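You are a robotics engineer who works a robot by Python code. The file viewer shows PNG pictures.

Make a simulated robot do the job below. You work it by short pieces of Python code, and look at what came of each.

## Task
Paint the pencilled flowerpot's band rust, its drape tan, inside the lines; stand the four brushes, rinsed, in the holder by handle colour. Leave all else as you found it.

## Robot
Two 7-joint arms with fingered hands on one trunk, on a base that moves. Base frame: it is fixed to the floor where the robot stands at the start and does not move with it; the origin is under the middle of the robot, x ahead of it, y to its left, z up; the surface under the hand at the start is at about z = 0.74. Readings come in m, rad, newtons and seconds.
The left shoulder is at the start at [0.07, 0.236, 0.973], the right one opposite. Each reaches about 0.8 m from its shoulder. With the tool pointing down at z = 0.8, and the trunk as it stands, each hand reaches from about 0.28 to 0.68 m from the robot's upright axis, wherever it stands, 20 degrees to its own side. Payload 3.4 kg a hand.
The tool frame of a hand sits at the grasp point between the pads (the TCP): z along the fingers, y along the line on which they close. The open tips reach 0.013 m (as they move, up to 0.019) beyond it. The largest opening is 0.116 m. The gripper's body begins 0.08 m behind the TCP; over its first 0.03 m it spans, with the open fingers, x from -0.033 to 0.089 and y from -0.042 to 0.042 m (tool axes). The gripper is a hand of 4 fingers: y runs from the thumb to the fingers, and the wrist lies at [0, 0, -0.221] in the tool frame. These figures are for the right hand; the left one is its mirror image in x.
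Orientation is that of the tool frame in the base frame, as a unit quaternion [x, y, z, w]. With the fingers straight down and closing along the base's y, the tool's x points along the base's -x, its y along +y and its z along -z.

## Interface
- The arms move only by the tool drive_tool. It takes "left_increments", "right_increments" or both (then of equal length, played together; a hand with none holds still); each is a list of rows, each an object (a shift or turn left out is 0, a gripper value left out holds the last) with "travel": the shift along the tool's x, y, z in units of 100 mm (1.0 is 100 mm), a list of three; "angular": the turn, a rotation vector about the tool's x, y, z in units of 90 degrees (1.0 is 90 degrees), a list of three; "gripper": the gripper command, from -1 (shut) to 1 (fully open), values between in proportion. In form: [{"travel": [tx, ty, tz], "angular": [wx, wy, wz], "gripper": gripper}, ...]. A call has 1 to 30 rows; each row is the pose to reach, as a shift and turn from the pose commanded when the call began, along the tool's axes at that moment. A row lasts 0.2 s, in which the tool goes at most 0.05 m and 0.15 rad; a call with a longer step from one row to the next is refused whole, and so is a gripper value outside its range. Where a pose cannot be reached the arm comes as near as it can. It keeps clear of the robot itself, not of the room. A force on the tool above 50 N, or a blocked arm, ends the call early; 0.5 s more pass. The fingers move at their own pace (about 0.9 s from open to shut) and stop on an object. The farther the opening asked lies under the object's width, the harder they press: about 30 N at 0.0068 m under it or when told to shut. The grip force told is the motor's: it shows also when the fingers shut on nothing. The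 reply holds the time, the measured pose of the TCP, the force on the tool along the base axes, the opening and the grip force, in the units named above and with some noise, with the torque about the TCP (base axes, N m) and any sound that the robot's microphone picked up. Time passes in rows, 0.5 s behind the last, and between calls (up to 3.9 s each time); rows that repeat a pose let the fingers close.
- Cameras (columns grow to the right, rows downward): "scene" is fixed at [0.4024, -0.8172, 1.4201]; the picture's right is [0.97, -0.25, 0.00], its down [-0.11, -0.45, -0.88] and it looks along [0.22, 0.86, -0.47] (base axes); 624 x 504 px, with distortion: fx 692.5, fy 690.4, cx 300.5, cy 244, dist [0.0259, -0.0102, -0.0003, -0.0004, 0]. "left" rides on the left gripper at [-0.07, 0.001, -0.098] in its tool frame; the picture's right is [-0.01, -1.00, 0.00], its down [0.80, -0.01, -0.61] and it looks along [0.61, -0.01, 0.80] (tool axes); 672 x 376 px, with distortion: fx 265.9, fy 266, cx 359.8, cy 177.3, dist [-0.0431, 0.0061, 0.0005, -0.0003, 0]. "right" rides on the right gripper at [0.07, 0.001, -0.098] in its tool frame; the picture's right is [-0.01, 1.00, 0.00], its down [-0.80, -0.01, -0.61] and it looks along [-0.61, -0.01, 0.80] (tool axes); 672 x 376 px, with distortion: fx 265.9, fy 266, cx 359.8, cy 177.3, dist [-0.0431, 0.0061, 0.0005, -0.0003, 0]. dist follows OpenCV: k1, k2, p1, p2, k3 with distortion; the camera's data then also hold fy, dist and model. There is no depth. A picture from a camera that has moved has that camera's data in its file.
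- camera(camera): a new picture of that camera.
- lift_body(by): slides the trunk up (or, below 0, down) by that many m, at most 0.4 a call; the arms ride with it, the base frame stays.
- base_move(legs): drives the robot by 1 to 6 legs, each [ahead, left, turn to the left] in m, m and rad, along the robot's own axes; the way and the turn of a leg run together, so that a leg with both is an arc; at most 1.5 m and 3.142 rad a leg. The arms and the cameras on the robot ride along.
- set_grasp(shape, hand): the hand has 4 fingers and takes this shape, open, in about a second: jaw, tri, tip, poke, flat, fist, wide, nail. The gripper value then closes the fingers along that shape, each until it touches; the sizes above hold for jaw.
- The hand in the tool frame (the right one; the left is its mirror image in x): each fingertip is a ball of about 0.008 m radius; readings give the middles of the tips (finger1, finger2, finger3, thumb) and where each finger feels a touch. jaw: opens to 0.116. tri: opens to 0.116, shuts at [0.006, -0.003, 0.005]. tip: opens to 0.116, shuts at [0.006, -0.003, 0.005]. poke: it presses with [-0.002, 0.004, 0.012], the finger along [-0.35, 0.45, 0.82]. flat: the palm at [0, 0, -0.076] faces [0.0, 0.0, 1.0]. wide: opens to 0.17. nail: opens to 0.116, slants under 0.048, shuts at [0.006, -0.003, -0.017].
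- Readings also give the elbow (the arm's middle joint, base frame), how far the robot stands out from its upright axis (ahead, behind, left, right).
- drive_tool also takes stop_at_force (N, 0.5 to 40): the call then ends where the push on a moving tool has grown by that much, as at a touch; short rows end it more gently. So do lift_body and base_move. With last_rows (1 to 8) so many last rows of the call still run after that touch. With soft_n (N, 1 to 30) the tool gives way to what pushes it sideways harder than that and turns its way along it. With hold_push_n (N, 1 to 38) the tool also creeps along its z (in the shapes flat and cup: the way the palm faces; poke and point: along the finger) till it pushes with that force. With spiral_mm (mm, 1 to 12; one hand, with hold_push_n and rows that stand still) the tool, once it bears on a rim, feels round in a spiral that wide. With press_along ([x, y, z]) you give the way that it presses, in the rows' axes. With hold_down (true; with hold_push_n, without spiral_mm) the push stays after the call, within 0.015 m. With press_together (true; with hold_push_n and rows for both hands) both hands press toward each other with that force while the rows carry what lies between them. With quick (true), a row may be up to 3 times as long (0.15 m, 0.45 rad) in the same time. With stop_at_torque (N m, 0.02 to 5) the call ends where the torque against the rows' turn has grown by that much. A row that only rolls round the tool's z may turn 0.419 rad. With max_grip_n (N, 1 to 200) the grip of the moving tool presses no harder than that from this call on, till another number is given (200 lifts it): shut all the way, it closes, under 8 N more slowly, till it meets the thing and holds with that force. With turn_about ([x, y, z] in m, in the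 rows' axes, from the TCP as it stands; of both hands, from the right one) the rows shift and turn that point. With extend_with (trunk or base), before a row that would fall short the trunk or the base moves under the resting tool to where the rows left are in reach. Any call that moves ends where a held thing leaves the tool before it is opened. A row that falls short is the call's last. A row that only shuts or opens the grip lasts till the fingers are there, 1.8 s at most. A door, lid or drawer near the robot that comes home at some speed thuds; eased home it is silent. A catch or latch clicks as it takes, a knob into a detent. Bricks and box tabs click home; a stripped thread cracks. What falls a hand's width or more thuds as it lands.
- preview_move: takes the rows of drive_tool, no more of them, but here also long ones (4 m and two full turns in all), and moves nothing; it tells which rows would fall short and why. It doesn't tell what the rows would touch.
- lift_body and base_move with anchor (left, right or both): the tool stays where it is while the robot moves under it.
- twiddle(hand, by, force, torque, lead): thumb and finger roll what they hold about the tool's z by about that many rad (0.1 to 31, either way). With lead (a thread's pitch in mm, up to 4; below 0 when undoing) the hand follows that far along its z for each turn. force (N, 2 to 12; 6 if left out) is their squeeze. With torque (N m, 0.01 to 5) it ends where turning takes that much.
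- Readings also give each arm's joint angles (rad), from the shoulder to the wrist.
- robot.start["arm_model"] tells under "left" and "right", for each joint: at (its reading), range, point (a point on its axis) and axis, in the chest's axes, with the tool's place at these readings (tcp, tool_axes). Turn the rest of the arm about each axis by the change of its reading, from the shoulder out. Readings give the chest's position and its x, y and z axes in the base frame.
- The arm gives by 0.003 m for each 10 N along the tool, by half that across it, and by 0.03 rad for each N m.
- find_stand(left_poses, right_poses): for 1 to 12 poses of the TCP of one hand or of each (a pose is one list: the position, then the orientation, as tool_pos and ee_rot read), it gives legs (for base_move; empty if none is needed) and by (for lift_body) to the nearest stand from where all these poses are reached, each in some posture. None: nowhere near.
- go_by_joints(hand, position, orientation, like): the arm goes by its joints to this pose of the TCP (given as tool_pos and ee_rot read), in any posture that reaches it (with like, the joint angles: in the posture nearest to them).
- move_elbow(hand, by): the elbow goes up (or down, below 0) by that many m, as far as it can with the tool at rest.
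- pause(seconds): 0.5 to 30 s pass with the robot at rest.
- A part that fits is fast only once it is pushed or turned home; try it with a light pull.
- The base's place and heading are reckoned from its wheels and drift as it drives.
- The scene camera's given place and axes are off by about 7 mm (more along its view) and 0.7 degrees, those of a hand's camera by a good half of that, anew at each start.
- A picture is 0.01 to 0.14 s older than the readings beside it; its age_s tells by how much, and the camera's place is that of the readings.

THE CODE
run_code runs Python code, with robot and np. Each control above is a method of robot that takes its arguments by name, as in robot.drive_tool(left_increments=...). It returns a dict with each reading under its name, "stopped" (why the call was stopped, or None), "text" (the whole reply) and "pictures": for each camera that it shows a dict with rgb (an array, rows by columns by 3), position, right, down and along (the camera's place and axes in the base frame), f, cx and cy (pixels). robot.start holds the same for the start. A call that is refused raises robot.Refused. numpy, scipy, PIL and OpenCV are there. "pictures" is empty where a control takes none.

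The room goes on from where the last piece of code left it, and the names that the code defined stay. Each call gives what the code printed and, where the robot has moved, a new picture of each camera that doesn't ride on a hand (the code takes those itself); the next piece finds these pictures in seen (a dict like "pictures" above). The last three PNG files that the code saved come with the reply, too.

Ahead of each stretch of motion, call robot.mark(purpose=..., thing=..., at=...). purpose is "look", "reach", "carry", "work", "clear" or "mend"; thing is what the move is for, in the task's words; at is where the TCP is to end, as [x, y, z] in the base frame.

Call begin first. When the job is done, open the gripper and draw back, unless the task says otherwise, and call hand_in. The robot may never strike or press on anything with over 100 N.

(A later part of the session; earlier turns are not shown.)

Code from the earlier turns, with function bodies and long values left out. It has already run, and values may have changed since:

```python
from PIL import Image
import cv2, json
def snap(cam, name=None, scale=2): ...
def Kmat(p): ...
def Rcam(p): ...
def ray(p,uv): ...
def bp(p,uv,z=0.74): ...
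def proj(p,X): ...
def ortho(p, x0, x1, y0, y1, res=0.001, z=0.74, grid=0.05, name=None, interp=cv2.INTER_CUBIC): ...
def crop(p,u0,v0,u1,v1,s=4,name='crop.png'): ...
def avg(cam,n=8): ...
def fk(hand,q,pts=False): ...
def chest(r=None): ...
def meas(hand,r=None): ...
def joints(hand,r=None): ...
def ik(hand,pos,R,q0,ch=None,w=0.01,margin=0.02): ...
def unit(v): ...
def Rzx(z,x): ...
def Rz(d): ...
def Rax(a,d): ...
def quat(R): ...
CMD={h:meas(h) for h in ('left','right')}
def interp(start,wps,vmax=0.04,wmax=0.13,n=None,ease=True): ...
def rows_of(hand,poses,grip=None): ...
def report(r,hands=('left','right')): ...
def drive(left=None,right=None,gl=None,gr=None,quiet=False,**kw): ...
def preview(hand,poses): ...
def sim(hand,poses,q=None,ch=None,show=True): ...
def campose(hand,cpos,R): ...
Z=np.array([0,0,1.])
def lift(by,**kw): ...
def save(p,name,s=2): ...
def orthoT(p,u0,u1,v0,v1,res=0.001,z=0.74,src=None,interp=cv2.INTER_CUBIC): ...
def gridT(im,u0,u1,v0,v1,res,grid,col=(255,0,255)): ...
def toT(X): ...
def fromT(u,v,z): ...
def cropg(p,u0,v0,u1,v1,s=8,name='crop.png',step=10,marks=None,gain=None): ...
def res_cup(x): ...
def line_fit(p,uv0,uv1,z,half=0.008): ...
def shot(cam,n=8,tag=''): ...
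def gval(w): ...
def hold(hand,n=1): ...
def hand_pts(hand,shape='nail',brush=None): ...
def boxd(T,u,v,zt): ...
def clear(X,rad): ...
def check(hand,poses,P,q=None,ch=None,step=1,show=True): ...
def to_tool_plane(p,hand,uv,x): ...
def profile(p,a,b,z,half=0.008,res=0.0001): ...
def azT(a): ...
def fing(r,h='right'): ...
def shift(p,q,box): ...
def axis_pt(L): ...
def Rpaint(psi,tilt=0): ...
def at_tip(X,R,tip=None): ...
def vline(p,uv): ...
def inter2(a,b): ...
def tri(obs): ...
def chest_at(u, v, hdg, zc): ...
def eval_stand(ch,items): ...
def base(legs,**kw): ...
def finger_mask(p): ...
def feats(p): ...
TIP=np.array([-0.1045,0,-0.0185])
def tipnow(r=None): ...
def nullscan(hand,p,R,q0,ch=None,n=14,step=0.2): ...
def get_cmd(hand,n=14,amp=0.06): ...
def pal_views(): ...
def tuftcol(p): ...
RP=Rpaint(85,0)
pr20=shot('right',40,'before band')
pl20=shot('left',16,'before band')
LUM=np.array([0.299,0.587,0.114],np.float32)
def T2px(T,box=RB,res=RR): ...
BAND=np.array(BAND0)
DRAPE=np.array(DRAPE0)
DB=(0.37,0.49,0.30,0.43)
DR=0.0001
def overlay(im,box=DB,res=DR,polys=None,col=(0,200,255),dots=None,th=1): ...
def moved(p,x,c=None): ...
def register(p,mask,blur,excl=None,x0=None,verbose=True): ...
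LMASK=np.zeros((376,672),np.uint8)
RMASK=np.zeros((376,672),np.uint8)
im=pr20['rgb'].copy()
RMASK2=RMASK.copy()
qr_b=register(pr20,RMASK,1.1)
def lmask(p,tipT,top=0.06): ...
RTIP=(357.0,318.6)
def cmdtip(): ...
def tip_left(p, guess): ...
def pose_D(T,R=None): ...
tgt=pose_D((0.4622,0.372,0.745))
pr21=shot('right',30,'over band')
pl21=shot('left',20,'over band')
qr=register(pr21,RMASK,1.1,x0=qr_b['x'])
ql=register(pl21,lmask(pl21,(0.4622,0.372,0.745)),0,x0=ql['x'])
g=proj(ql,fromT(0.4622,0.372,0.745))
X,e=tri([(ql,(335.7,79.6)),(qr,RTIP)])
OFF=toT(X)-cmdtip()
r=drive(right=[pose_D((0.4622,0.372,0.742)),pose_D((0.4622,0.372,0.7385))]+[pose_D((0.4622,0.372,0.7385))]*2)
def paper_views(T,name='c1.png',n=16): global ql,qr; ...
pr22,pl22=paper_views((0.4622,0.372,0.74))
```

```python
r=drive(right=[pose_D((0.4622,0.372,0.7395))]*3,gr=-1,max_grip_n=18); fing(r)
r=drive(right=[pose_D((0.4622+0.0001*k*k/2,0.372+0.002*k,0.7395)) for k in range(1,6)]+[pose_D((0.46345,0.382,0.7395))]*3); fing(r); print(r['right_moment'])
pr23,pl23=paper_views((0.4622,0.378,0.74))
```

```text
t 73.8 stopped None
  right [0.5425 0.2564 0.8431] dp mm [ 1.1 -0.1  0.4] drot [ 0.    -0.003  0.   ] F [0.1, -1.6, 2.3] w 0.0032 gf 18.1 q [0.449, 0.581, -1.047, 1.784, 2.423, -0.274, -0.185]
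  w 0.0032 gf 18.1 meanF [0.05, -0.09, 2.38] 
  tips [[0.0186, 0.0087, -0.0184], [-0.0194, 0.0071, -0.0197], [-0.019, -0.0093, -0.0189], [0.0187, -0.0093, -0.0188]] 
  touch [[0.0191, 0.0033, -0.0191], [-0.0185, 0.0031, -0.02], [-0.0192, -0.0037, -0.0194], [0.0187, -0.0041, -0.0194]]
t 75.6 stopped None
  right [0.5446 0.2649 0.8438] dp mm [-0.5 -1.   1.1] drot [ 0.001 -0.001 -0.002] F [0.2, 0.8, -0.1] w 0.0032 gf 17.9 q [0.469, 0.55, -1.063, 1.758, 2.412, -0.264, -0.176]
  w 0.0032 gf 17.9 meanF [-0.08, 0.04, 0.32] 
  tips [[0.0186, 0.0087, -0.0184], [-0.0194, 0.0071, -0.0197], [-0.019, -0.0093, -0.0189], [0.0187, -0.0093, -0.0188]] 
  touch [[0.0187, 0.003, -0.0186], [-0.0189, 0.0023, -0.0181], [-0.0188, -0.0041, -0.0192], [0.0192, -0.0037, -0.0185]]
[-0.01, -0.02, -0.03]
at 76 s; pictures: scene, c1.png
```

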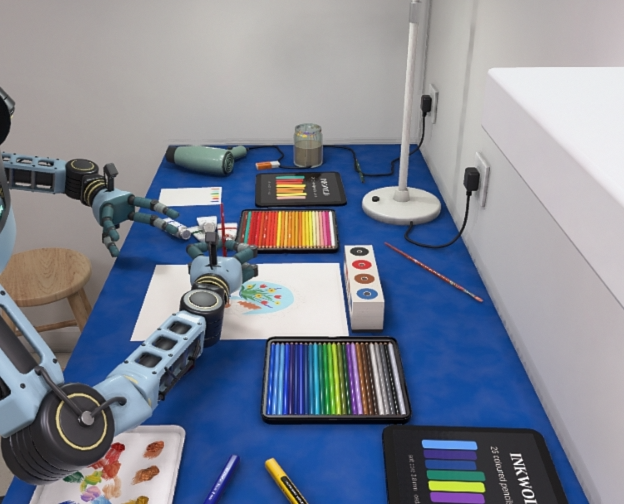

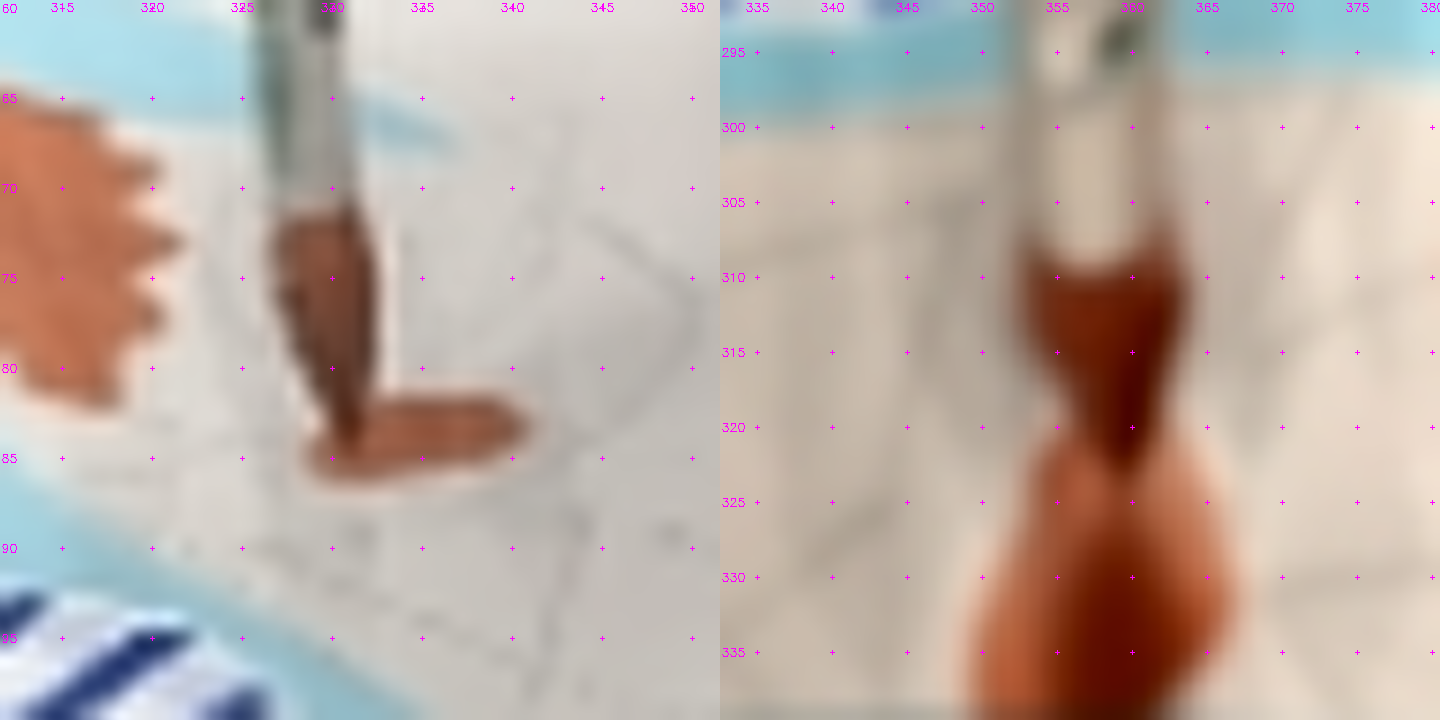

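```python
def show_D(qs,box=(0.44,0.49,0.335,0.405),res=0.0001,name='c1.png',dots=None,gain=(60,230)):
    ims=[]
    for q in qs:
        o=orthoT(q,*box,res=res,src=np.ascontiguousarray(q['rgbf'])); o=np.clip((o-gain[0])/(gain[1]-gain[0])*255,0,255).astype(np.uint8)
        ims.append(gridT(overlay(o,box,res,dots=dots),*box,res,0.01))
    Image.fromarray(np.hstack(ims)).save(name)
def regR(p,excl=None):
    m=RMASK.copy(); m[315:332,344:370]=0
    return register(p,m,1.1,excl=excl,x0=qr['x'])
qr23=regR(pr23,[BAND]); ql23=register(pl23,lmask(pl23,(0.4634,0.382,0.74)),0,excl=[BAND],x0=ql['x'])
qr22=regR(pr22,[BAND]); ql22=moved(pl22,ql['x'])
show_D([qr23,ql23],dots=[(0.4622,0.372),(0.46345,0.382)]); show_D([qr22,ql22],name='c2.png',dots=[(0.4622,0.372)])
for a,b,la,ra in ((ql,qr,(334.2,64.3),(356.8,305.6)),(ql22,qr22,(336.2,68.7),(356.8,305.4)),(ql23,qr23,(329.2,71.4),(357.2,307.5))):
    print(toT(tri([(a,la),(b,ra)])[0]))
```

```text
reg [ 5.3   6.6   2.35 -5.67 -4.95 11.29] ncc 0.957 n 12772
reg [-3.85 10.71  0.78  1.8   0.9  -0.7 ] ncc 0.968 n 10251
reg [ 5.73  5.72  2.82 -6.39 -7.06 11.77] ncc 0.971 n 13030
[0.4627 0.3732 0.7646]
[0.4618 0.3709 0.7588]
[0.464  0.3803 0.7581]
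at 76 s; pictures: c1.png, c2.png
```

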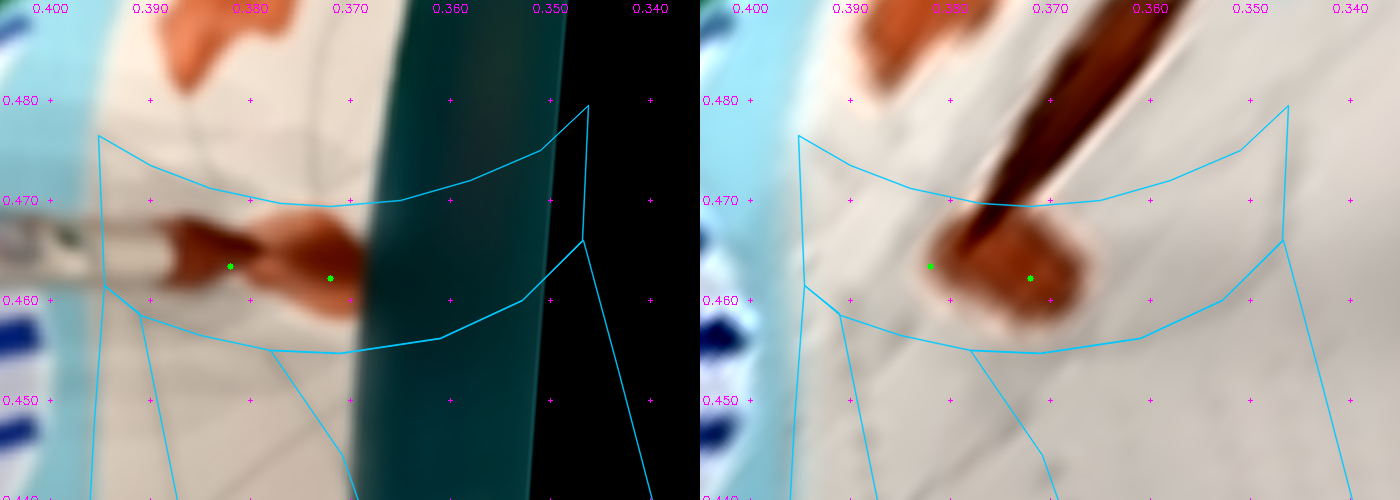

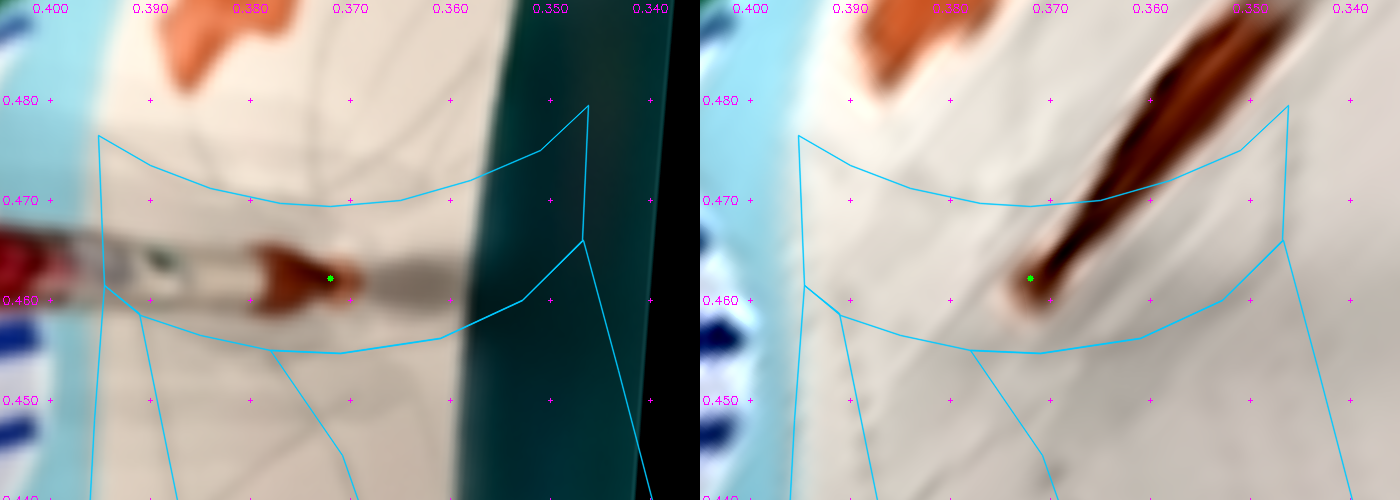

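```python
OFF=OFF+np.array([0.0004,-0.0014,0])
pts=[(0.4643,0.3828,0.7393),(0.4649,0.3853,0.739),(0.4656,0.3878,0.739),(0.4663,0.3903,0.739)]
r=drive(right=[pose_D(x) for x in pts]+[pose_D(pts[-1])]*2); fing(r)
pr24,pl24=paper_views((0.4655,0.386,0.74),'c2.png')
r=drive(right=[pose_D((0.4663,0.3903,0.7405)),pose_D((0.4663,0.3903,0.743))]); 
pr25,pl25=paper_views((0.4655,0.386,0.74),'c3.png')
qr24=regR(pr24,[BAND]); qr25=regR(pr25,[BAND]); ql25=register(pl25,lmask(pl25,(0.4663,0.39,0.743)),0,excl=[BAND],x0=ql['x']); ql24=moved(pl24,ql25['x'])
show_D([qr25,ql25],dots=[(0.4663,0.3903)])
```

```text
t 76.9 stopped None
  right [0.5501 0.274  0.8429] dp mm [ 0.3 -0.7  0.7] drot [0.    0.    0.002] F [0.0, -0.1, -0.5] w 0.0032 gf 18.0 q [0.489, 0.522, -1.075, 1.73, 2.405, -0.258, -0.168]
  w 0.0032 gf 18.0 meanF [0.21, 0.2, -0.08] 
  tips [[0.0186, 0.0087, -0.0184], [-0.0194, 0.0071, -0.0197], [-0.019, -0.0093, -0.0189], [0.0187, -0.0093, -0.0188]] 
  touch [[0.0189, 0.0032, -0.0188], [-0.0192, 0.0028, -0.0194], [-0.0196, -0.004, -0.019], [0.019, -0.0039, -0.0196]]
t 77.7 stopped None
  right [0.5511 0.2749 0.8472] dp mm [1.3 0.2 1. ] drot [ 0.    -0.003 -0.004] F [0.6, 0.3, 0.5] w 0.0032 gf 17.5 q [0.503, 0.524, -1.082, 1.735, 2.403, -0.25, -0.154]
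reg [ 6.99  7.7   2.39 -3.73 -5.8  10.71] ncc 0.957 n 12500
reg [ 6.73  6.95  2.1  -0.92 -6.39 10.66] ncc 0.962 n 12346
reg [-3.83 10.76  0.72  1.51  1.1  -0.97] ncc 0.967 n 10224
at 78 s; pictures: scene, c2.png, c3.png, c1.png
```

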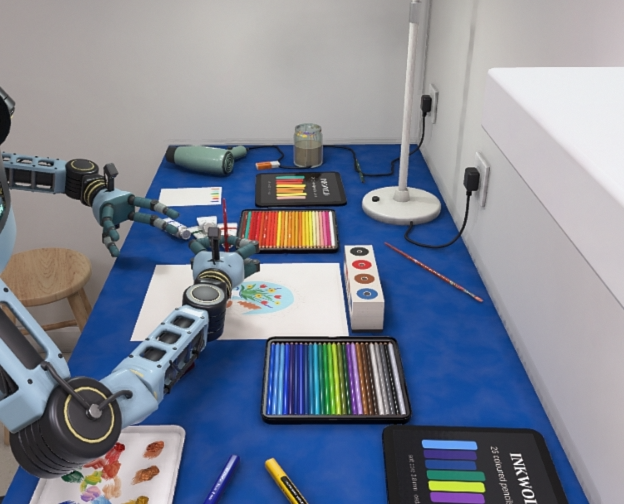

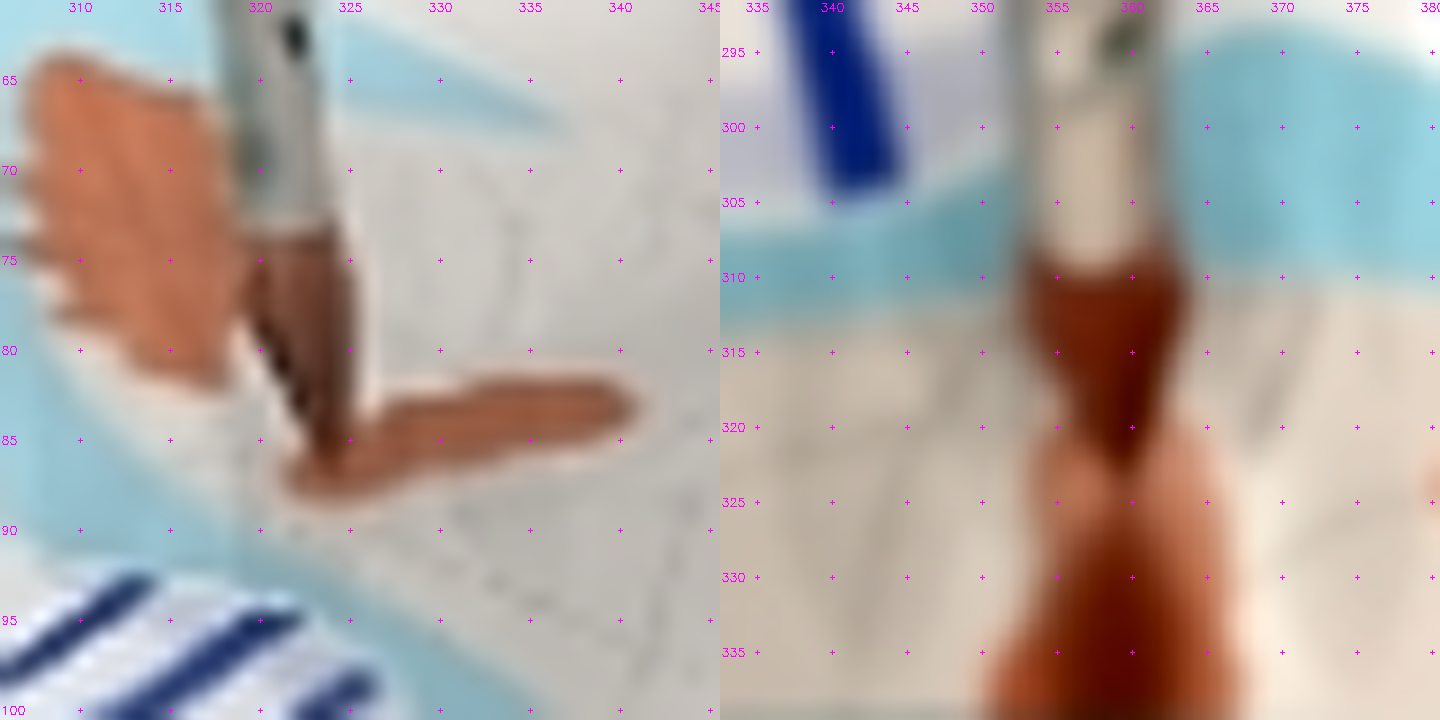

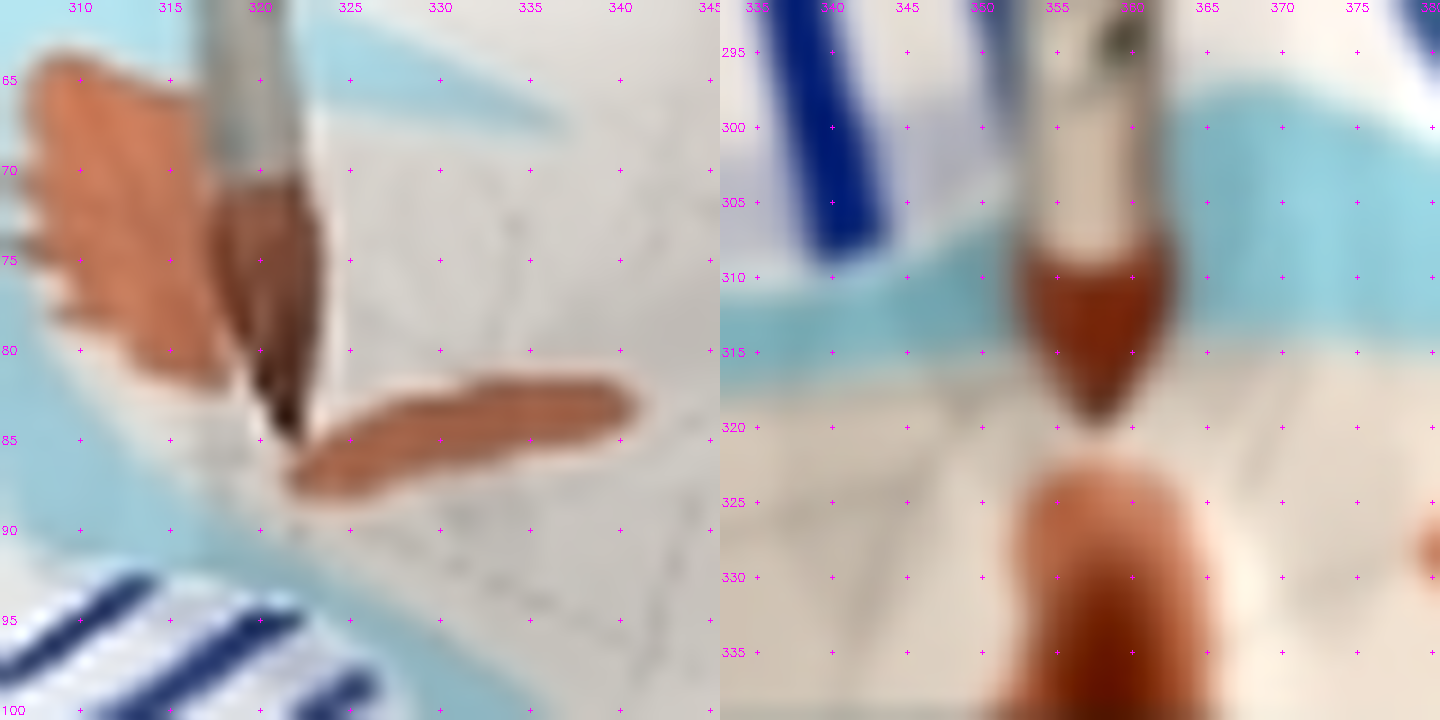

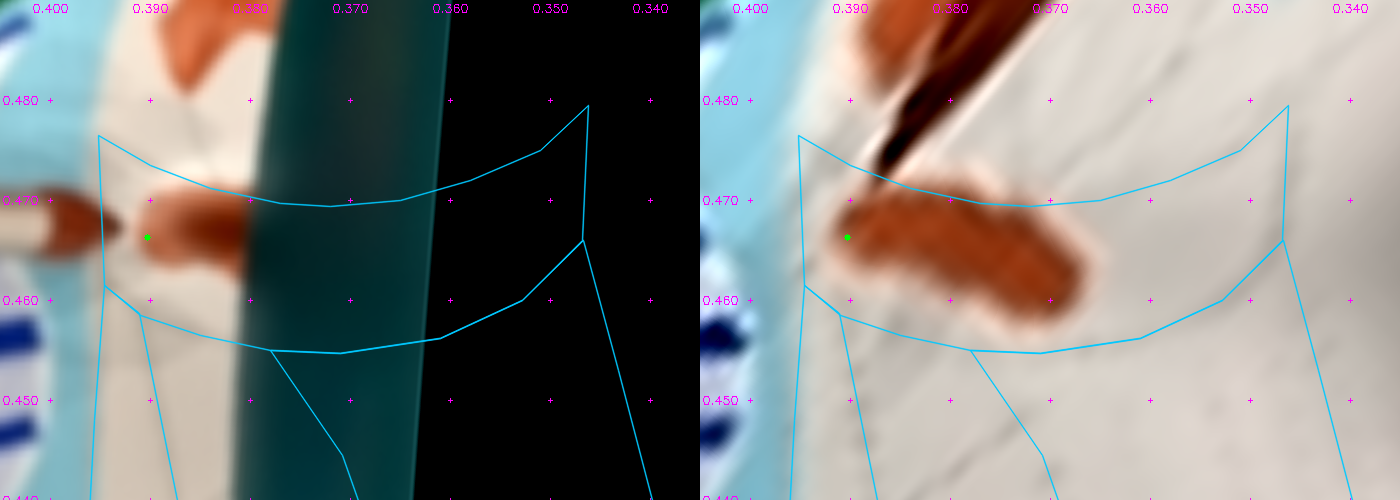

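```python
print(tip_left(pl25,(321.7,85.5)))
RTIP=(357.6,320.0)
X,e=tri([(ql25,(321.9,85.8)),(qr25,RTIP)]); print('free tip',toT(X),e,'off',toT(X)-cmdtip(),OFF)
RF=(357.2,307.3)
for a,b,la in ((ql25,qr25,(319.8,70.4)),(ql24,qr24,(321.6,73.3)),(ql23,qr23,(329.2,71.4))): 
    X,e=tri([(a,la),(b,RF)]); print('ferrule',toT(X),e)
print('apex in contact',toT(bp(qr24,(359.3,323.3))),toT(bp(qr23,(359.3,323.3))))
box=(0.45,0.48,0.358,0.398); res=0.00007
def paintness(q,box,res):
    o=orthoT(q,*box,res=res,src=np.ascontiguousarray(q['rgbf'])); return (o[...,0]-o[...,2])/(o[...,0]+o[...,2])
ims=[]
for q in (qr22,qr23,qr24,qr25,ql23,ql25):
    a=paintness(q,box,res); im=cv2.applyColorMap(np.clip((a-0.03)/0.36*255,0,255).astype(np.uint8),cv2.COLORMAP_JET)[...,::-1]
    ims.append(gridT(overlay(im,box,res,col=(255,255,255)),*box,res,0.005))
Image.fromarray(np.vstack([np.hstack(ims[:3]),np.hstack(ims[3:])])).save('c1.png')
```

```text
(array([76, 77, 78, 79, 80, 81, 82, 83, 84, 85, 86, 87, 88, 89, 90, 91]), array([4.13, 4.13, 4.12, 3.98, 3.68, 3.52, 2.33, 2.17, 2.73, 2.47, 2.29, 2.14, 0.86, 0.  , 0.  , 0.03], dtype=float32), array([319.1, 319.1, 319.2, 319.3, 319.2, 319.2, 320.3, 324. , 324.8, 325.6, 325.8, 324.9, 324.1,   0. , 321.9, 318.4]))
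free tip [0.467  0.3914 0.7429] [array([-0.1, -0. ]), array([-0.2,  0.2])] off [0.003  0.0086 0.0012] [0.0023 0.0075 0.0013]
ferrule [0.4673 0.3909 0.7618] [array([0.5, 0.2]), array([ 0.6, -0.9])]
ferrule [0.4664 0.3898 0.7582] [array([0.3, 0.1]), array([ 0.4, -0.5])]
ferrule [0.464  0.3804 0.7581] [array([0.2, 0.1]), array([ 0.3, -0.4])]
apex in contact [0.4672 0.388  0.74  ] [0.4649 0.3786 0.74  ]
code61:11: RuntimeWarning: invalid value encountered in divide
  o=orthoT(q,*box,res=res,src=np.ascontiguousarray(q['rgbf'])); return (o[...,0]-o[...,2])/(o[...,0]+o[...,2])
code61:14: RuntimeWarning: invalid value encountered in cast
  a=paintness(q,box,res); im=cv2.applyColorMap(np.clip((a-0.03)/0.36*255,0,255).astype(np.uint8),cv2.COLORMAP_JET)[...,::-1]
at 78 s; pictures: c1.png
```

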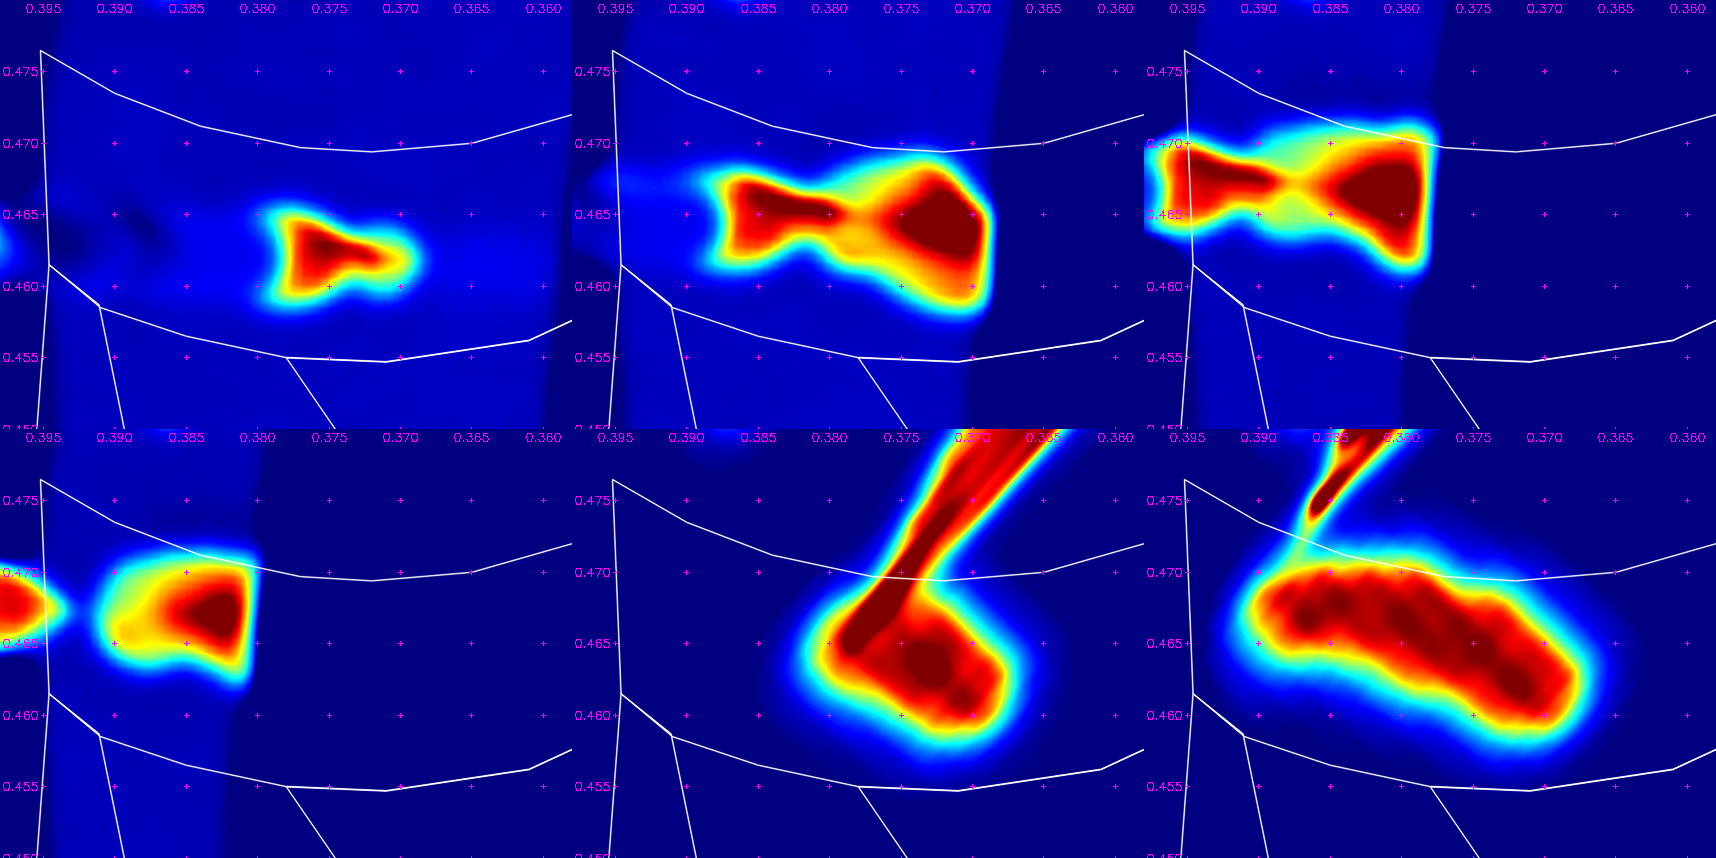

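```python
X25=tri([(ql25,(321.9,85.8)),(qr25,RTIP)])[0]
print('dist',np.linalg.norm(X25-qr25['position']),np.linalg.norm(fromT(0.4623,0.3735,0.7459)-qr['position']),np.linalg.norm(fromT(0.4418,0.3325,0.7653)-qr_b['position']))
OFF=np.array([0.003,0.0086,0.0012]); CAL=[(cmdtip(),toT(X25))]
C0=cmdtip().copy(); AFF=np.diag([1.02,1.025,1.0]); B0=toT(X25).copy()
def pose_D(T,R=None): return at_tip(fromT(*(C0+np.linalg.solve(AFF,np.array(T)-B0))),RP if R is None else R)
def predD(): return B0+AFF@(cmdtip()-C0)
def apex_left(p,g):
    # fit the tuft's silhouette by its lower rows
    f=p['rgbf']@LUM; u0,v0=g; rows=np.arange(int(round(v0))-7,int(round(v0))+4); cols=np.arange(int(round(u0))-6,int(round(u0))+6)
    a=f[np.ix_(rows,cols)]; bgv=np.percentile(a,80,axis=1,keepdims=True); d=np.clip(1-a/bgv-0.08,0,1); w=d.sum(1); uc=(d*cols).sum(1)/(w+1e-6)
    k=np.nonzero(w>0.25)[0]; k=k[k==np.arange(len(k))+k[0]][-1]
    sel=np.arange(max(k-4,0),k+1); c=np.polyfit(rows[sel],w[sel],1); va=-c[1]/c[0]
    ua=np.polyval(np.polyfit(rows[sel],uc[sel],1),va); return np.array([ua,va]),np.round(w,2)
def measure(excl,n=20,show=True,left=True):
    global qr,ql
    pr_=shot('right',n); pl_=shot('left',n); T=predD()
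    m=RMASK.copy(); m[315:330,346:368]=0
    qr=register(pr_,m,1.1,excl=excl,x0=qr['x'],verbose=show); ql=register(pl_,lmask(pl_,T),0,excl=excl,x0=ql['x'],verbose=show)
    Xr=toT(qr['position']+ray(qr,RTIP)[0]*TIPD)
    out=Xr
    if left:
        uv,w=apex_left(pl_,proj(ql,fromT(*T))); X,e=tri([(ql,uv),(qr,RTIP)]); out=toT(X)
        if show: print('apex',uv,w,'tri',out,e)
    print('pred',T,'right only',Xr,'err mm',np.round((out-T)*1000,1))
    return out
TIPD=np.linalg.norm(X25-qr25['position']); qr=qr25; ql=ql25
print(apex_left(pl20,(372,58.7)),apex_left(pl21,(335.7,79.6)))
r=drive(right=interp(CMD['right'],[pose_D((0.465,0.375,0.7455)),pose_D((0.4695,0.3545,0.7445)),pose_D((0.4690,0.3535,0.743))],vmax=0.012))
T=measure([BAND]); CAL.append((cmdtip(),T))
show_D([qr,ql],dots=[T])
```

```text
dist 0.1927203316863372 0.1928572351477577 0.1931372688305818
(array([371.928 ,  58.3305]), array([2.13, 1.67, 1.72, 1.26, 0.76, 0.4 , 0.16, 0.  , 0.  , 0.  , 0.  ], dtype=float32)) (array([335.8293,  79.8209]), array([2.75, 2.22, 1.88, 1.64, 1.09, 0.78, 0.29, 0.02, 0.02, 0.03, 0.  ], dtype=float32))
t 79.0 stopped None
  right [0.5428 0.239  0.8469] dp mm [0.1 0.6 0.6] drot [ 0.    -0.003 -0.004] F [0.2, 1.0, -0.7] w 0.0032 gf 18.8 q [0.428, 0.625, -1.007, 1.81, 2.416, -0.305, -0.164]
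reg [ 6.23  5.68  2.1  -4.45 -7.23 11.55] ncc 0.881 n 12951
reg [-3.81 10.66  0.69  2.39  0.83 -0.56] ncc 0.972 n 10482
apex [344.1052  73.9038] [2.24 2.12 2.08 1.64 1.21 0.75 0.42 0.04 0.11 0.03 0.02] tri [0.4692 0.3534 0.7432] [array([-0.2, -0.1]), array([-0.3,  0.4])]
pred [0.469  0.3535 0.743 ] right only [0.4694 0.3535 0.7435] err mm [ 0.2 -0.1  0.2]
at 79 s; pictures: scene, c1.png
```

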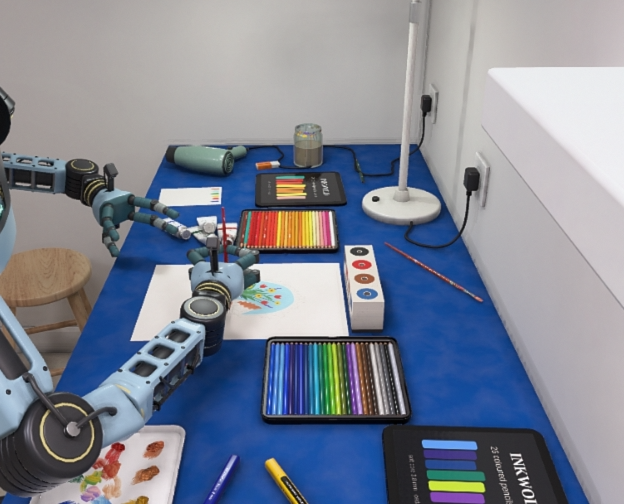

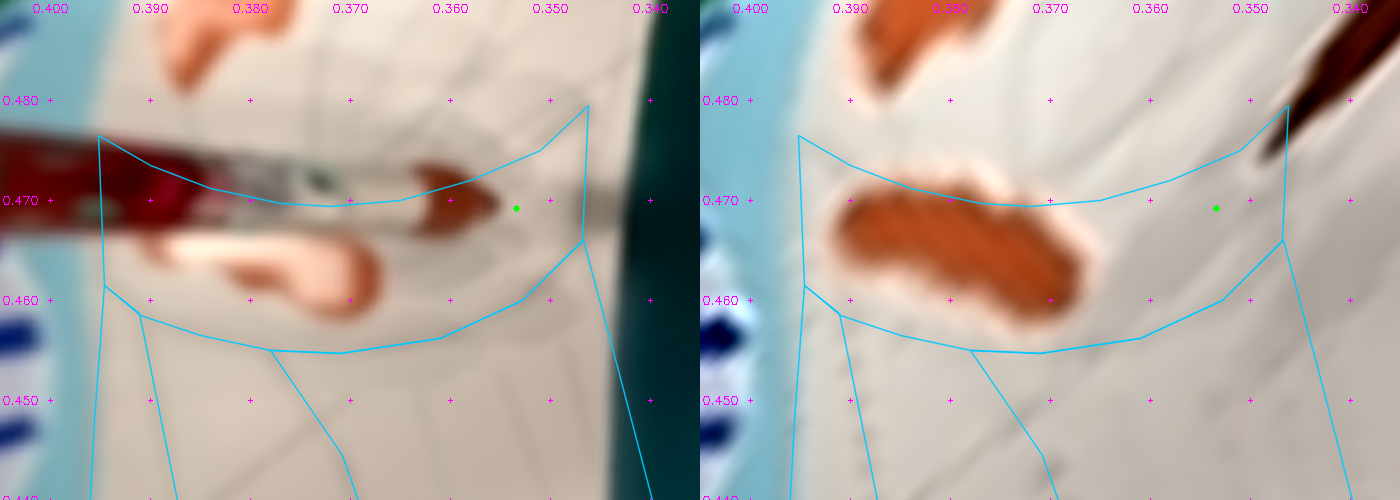

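```python
steps=[((0.4690,0.3530),(0.4678,0.3555),0.7405),((0.4678,0.3555),(0.4664,0.3585),0.7401)]
ims=[]
for a,b,z in steps:
    r=drive(right=[pose_D((*a,z)),pose_D((*b,z))]+[pose_D((*b,z))]*2,quiet=True); print(z,r['right_mean force'])
    p=shot('right',10); q=shot('left',10); g=proj(ql,fromT(*b,0.74))
    ims.append(np.vstack([cropg(p,337,300,377,340,14,'c1.png',step=5,gain=(60,230)),cropg(q,int(g[0])-14,int(g[1])-18,int(g[0])+14,int(g[1])+10,20,'c1.png',step=5)]))
Image.fromarray(np.hstack(ims)).save('c1.png')
```

```text
0.7405 [0.31, 0.54, -0.07]
0.7401 [0.12, 0.04, -0.1]
at 81 s; pictures: scene, c1.png
```

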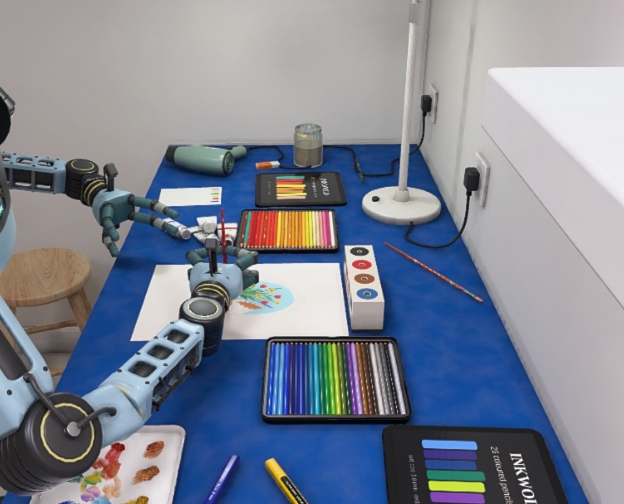

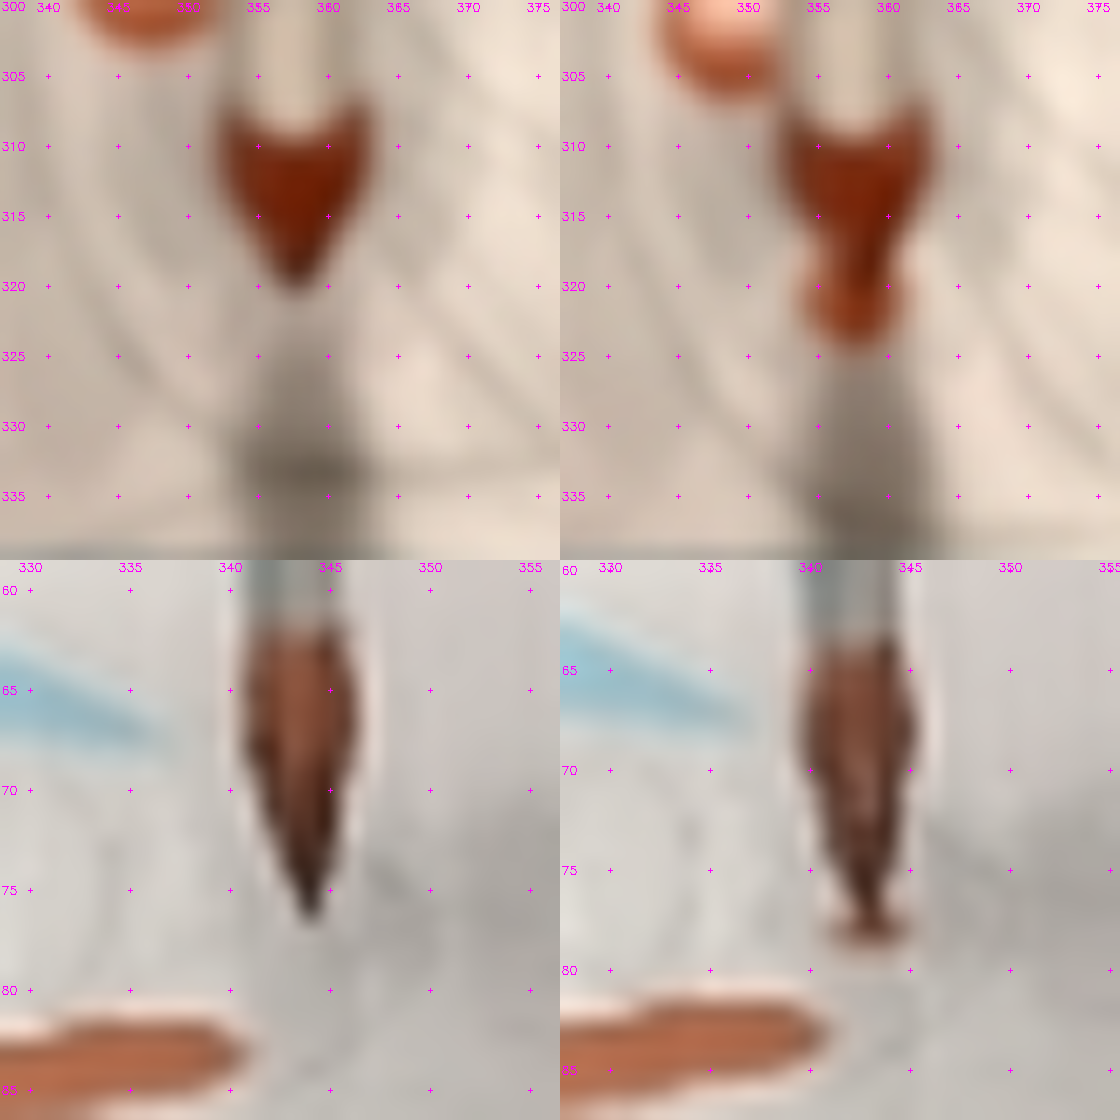

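```python
pts=[(0.4650,0.3595,0.7398),(0.4630,0.3615,0.7397),(0.4612,0.3642,0.7397),(0.4601,0.3670,0.7397)]
r=drive(right=[pose_D(x) for x in pts],quiet=True); print(r['right_ft_force'])
p=shot('right',16); q=shot('left',16)
m=RMASK.copy(); m[315:330,346:368]=0
qr=register(p,m,1.1,excl=[BAND],x0=qr['x']); ql=register(q,lmask(q,predD()),0,excl=[BAND],x0=ql['x'])
show_D([qr,ql],dots=[x[:2] for x in pts]+[(0.4664,0.3585)]); print(toT(qr['position']+ray(qr,RTIP)[0]*TIPD))
```

```text
[0.2, 0.3, -0.1]
reg [ 6.13  7.07  4.01 -5.41 -7.59  8.9 ] ncc 0.918 n 13134
reg [-3.88 10.82  0.83  1.51  1.27 -0.96] ncc 0.968 n 10313
[0.4605 0.3657 0.7398]
at 82 s; pictures: scene, c1.png
```

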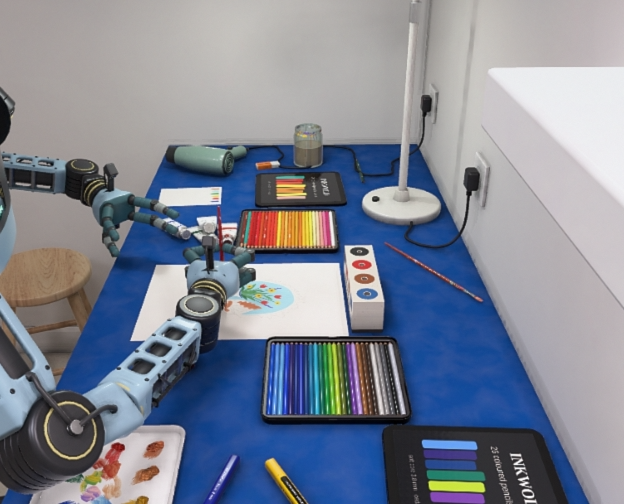

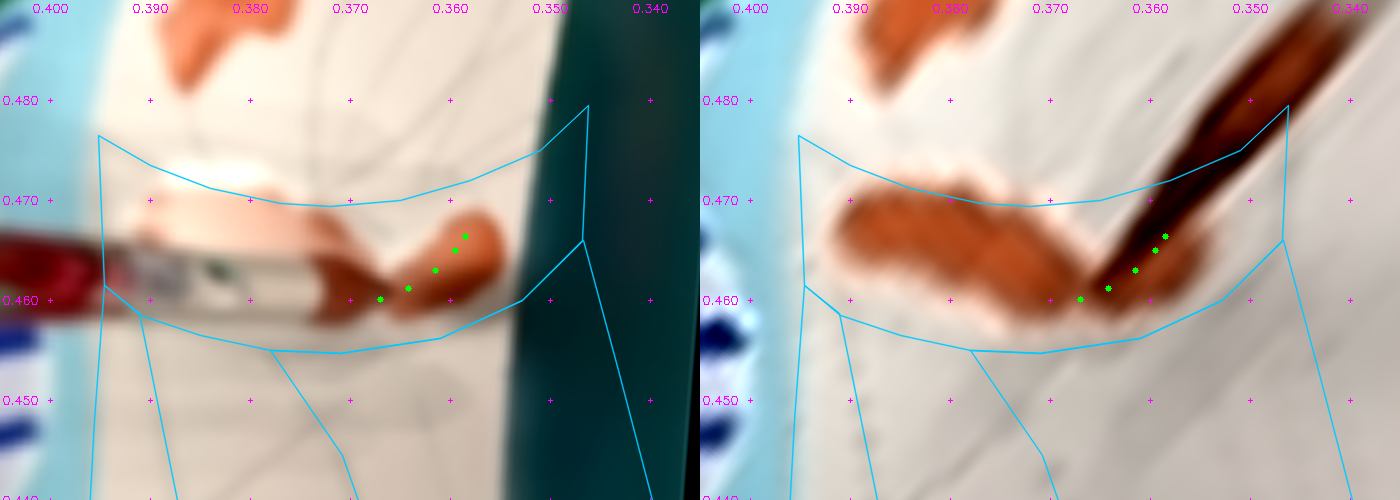

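```python
from scipy.ndimage import distance_transform_edt
def raster(P_):
    m=np.zeros((int(round((DB[1]-DB[0])/DR)),int(round((DB[3]-DB[2])/DR))),np.uint8); cv2.fillPoly(m,[(T2px(P_,DB,DR)*16).astype(np.int32)],255,cv2.LINE_8,4); return m>0
def px2T(a): a=np.array(a,float); return np.stack([DB[1]-a[...,1]*DR,DB[3]-a[...,0]*DR],-1)
MB,MD=raster(BAND),raster(DRAPE); DTB,DTD=distance_transform_edt(MB)*DR,distance_transform_edt(MD)*DR
print('areas mm2',MB.sum()*0.01,MD.sum()*0.01)
def offset_loops(DT,d,eps=1.5):
    cs,_=cv2.findContours((DT>=d).astype(np.uint8),cv2.RETR_LIST,cv2.CHAIN_APPROX_NONE)
    return [px2T(cv2.approxPolyDP(c,eps,True)[:,0]) for c in sorted(cs,key=len,reverse=True) if len(c)>10]
def resample(P_,step=0.003,sharp=45):
    P_=np.array(P_,float); d=np.diff(P_,axis=0); L=np.linalg.norm(d[:,:2],axis=1); P_=P_[np.r_[True,L>1e-6]]; d=np.diff(P_,axis=0); L=np.linalg.norm(d[:,:2],axis=1)
    ang=np.degrees(np.arccos(np.clip((d[:-1,:2]*d[1:,:2]).sum(1)/L[:-1]/L[1:],-1,1))); cut=[0]+[i+1 for i in np.nonzero(ang>sharp)[0]]+[len(P_)-1]
    out=[]
    for a,b in zip(cut[:-1],cut[1:]):
        s=np.r_[0,np.cumsum(L[a:b])]; n=max(int(np.ceil(s[-1]/step)),1)
        out+=[np.array([np.interp(t,s,P_[a:b+1,k]) for k in range(P_.shape[1])]) for t in np.arange(1,n+1)/n*s[-1]]
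        if b!=len(P_)-1: out.append(out[-1].copy())
    return np.array(out)
def sim_paint(paths,r=0.0028,m=None):
    m=np.zeros(MB.shape,np.uint8) if m is None else m.astype(np.uint8)*255
    for P_ in paths: cv2.polylines(m,[(T2px(np.array(P_)[:,:2],DB,DR)*16).astype(np.int32)],False,255,int(round(2*r/DR)),cv2.LINE_8,4)
    return m>0
lp=offset_loops(DTB,0.0029)[0]; print(np.round(lp,4))
```

```text
areas mm2 712.3000000000001 3925.78
[[0.4727 0.3493]
 [0.4693 0.3569]
 [0.4673 0.3638]
 [0.4666 0.3708]
 [0.4669 0.3779]
 [0.4683 0.3844]
 [0.4706 0.3906]
 [0.4714 0.3922]
 [0.4629 0.3918]
 [0.461  0.3895]
 [0.4593 0.3844]
 [0.4578 0.3775]
 [0.4575 0.3714]
 [0.4589 0.3621]
 [0.4624 0.3544]
 [0.4672 0.3496]]
at 82 s; pictures: none, as the robot has not moved
```

```python
ZP=0.7397; ZH=0.743
def stroke_rows(P_,z=None,step=0.0026,land=True,lift=True,lead=0.0):
    z=ZP if z is None else z; P_=np.array(P_,float); pts=resample(P_[:,:2],step); rows=[]
    if land:
        d=unit(P_[1,:2]-P_[0,:2]); rows+=[np.r_[P_[0,:2]-d*0.0012,0.7412],np.r_[P_[0,:2],0.7402]]
    rows+=[np.r_[x,z] for x in pts]
    if lift: rows+=[np.r_[pts[-1],z+0.0003],np.r_[pts[-1],ZH]]
    return rows
def travel_rows(a,b,step=0.012):
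    a=np.array(a,float); b=np.r_[b[:2],ZH-0.0005]; n=int(np.ceil(np.linalg.norm(b[:2]-a[:2])/step)); n=max(n,1)
    return [a+(b-a)*(k+1)/n for k in range(n)]
STROKES=[]
def paint(strokes,first_land=True,quiet=False,**kw):
    """strokes: list of polylines or (polyline,z); one call per stroke group, never split in mid-stroke when avoidable"""
    cur=predD(); groups=[]; g=[]
    for i,s in enumerate(strokes):
        P_,z=(s if isinstance(s,tuple) else (s,None)); land=first_land or i>0
        rows=stroke_rows(P_,z,land=land,**kw)
        if land: rows=travel_rows(cur,rows[0])+rows
        if len(g)+len(rows)>30 and g: groups.append(g); g=[]
        g=g+rows; cur=rows[-1]; STROKES.append(np.array(P_))
    groups.append(g)
    for g in groups:
        r=drive(right=[pose_D(x) for x in g],quiet=True)
        if r['stopped'] or 'out of reach' in r['text']: print(r['text'][-500:]); break
    if not quiet: print('t',r['time'],'rows',[len(g) for g in groups],'touch',r.get('right_touch'))
    return r
r=paint([[(0.4601,0.367),(0.4582,0.3705),(0.4579,0.3775),(0.4593,0.3844),(0.4609,0.3895),(0.4626,0.3917),(0.4714,0.3921)]],first_land=False)
T=measure([BAND],left=False)
show_D([qr,ql],dots=[T])
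```

```text
t 86.0 rows [18] touch [[0.0186, 0.0027, -0.0192], [-0.0194, 0.0038, -0.0197], [-0.0196, -0.004, -0.0198], [0.0191, -0.0035, -0.0192]]
reg [ 6.55  6.54  4.28 -5.76 -5.99  9.84] ncc 0.966 n 12392
reg [-3.84 10.72  0.73  1.65  1.02 -0.85] ncc 0.967 n 10242
pred [0.4714 0.3921 0.743 ] right only [0.4718 0.3915 0.7426] err mm [ 0.4 -0.6 -0.4]
at 86 s; pictures: scene, c1.png
```

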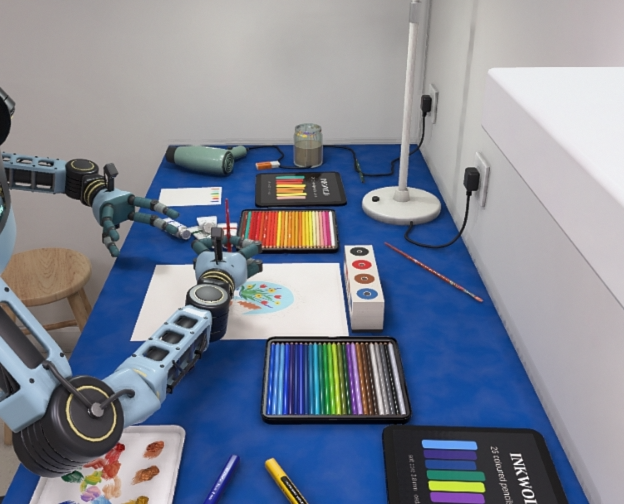

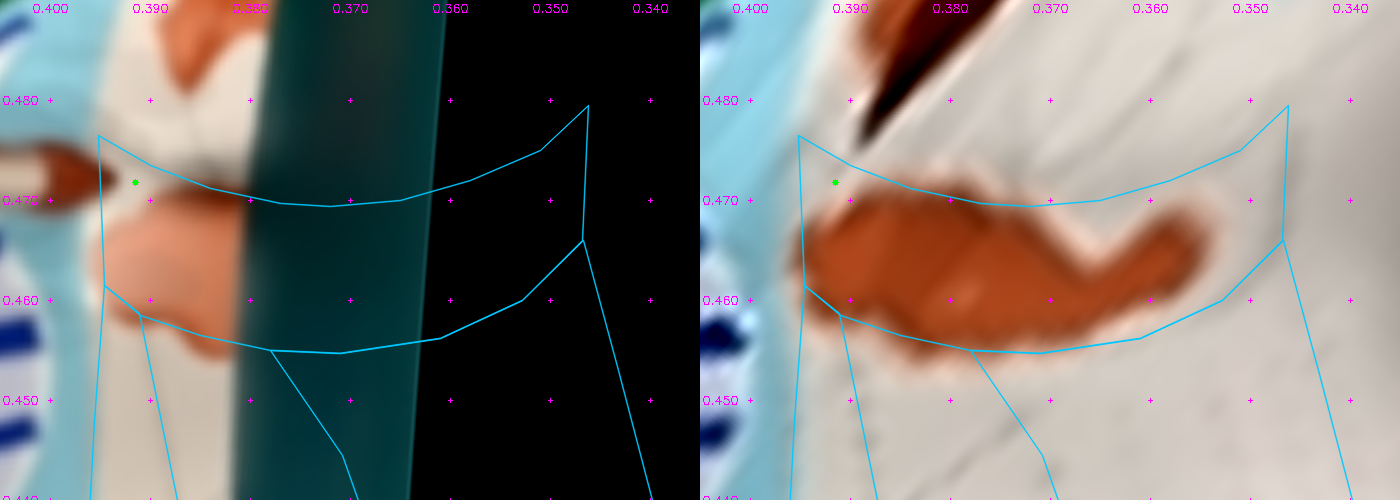

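```python
def dab_rows(pts,zd=0.7394,zu=0.7416):
    rows=[]
    for i,x in enumerate(pts):
        x=np.array(x,float)
        rows+=[np.r_[x,zu-0.0004],np.r_[x,zd],np.r_[x,zd],np.r_[x,zu]]
    return rows
def run_rows(rows,chunk=28):
    for i in range(0,len(rows),chunk):
        r=drive(right=[pose_D(x) for x in rows[i:i+chunk]],quiet=True)
        if r['stopped'] or 'out of reach' in r['text']: print(r['text'][-500:]); break
    return r
dabs=[(0.4716,0.3926),(0.4690,0.3925),(0.4703,0.3898)]
rows=dab_rows(dabs); rows+=travel_rows(rows[-1]+[0,0,0.002],(0.4668,0.3700))
r=run_rows(rows)
T=measure([BAND],left=False)
show_D([qr,ql],dots=dabs)
```

```text
reg [ 6.67  6.87  2.84 -3.66 -5.04 11.93] ncc 0.946 n 12822
reg [-3.87 10.65  0.76  2.07  0.98 -0.19] ncc 0.969 n 10341
pred [0.4668 0.37   0.7425] right only [0.4677 0.3703 0.7415] err mm [ 0.9  0.3 -1. ]
at 89 s; pictures: scene, c1.png
```

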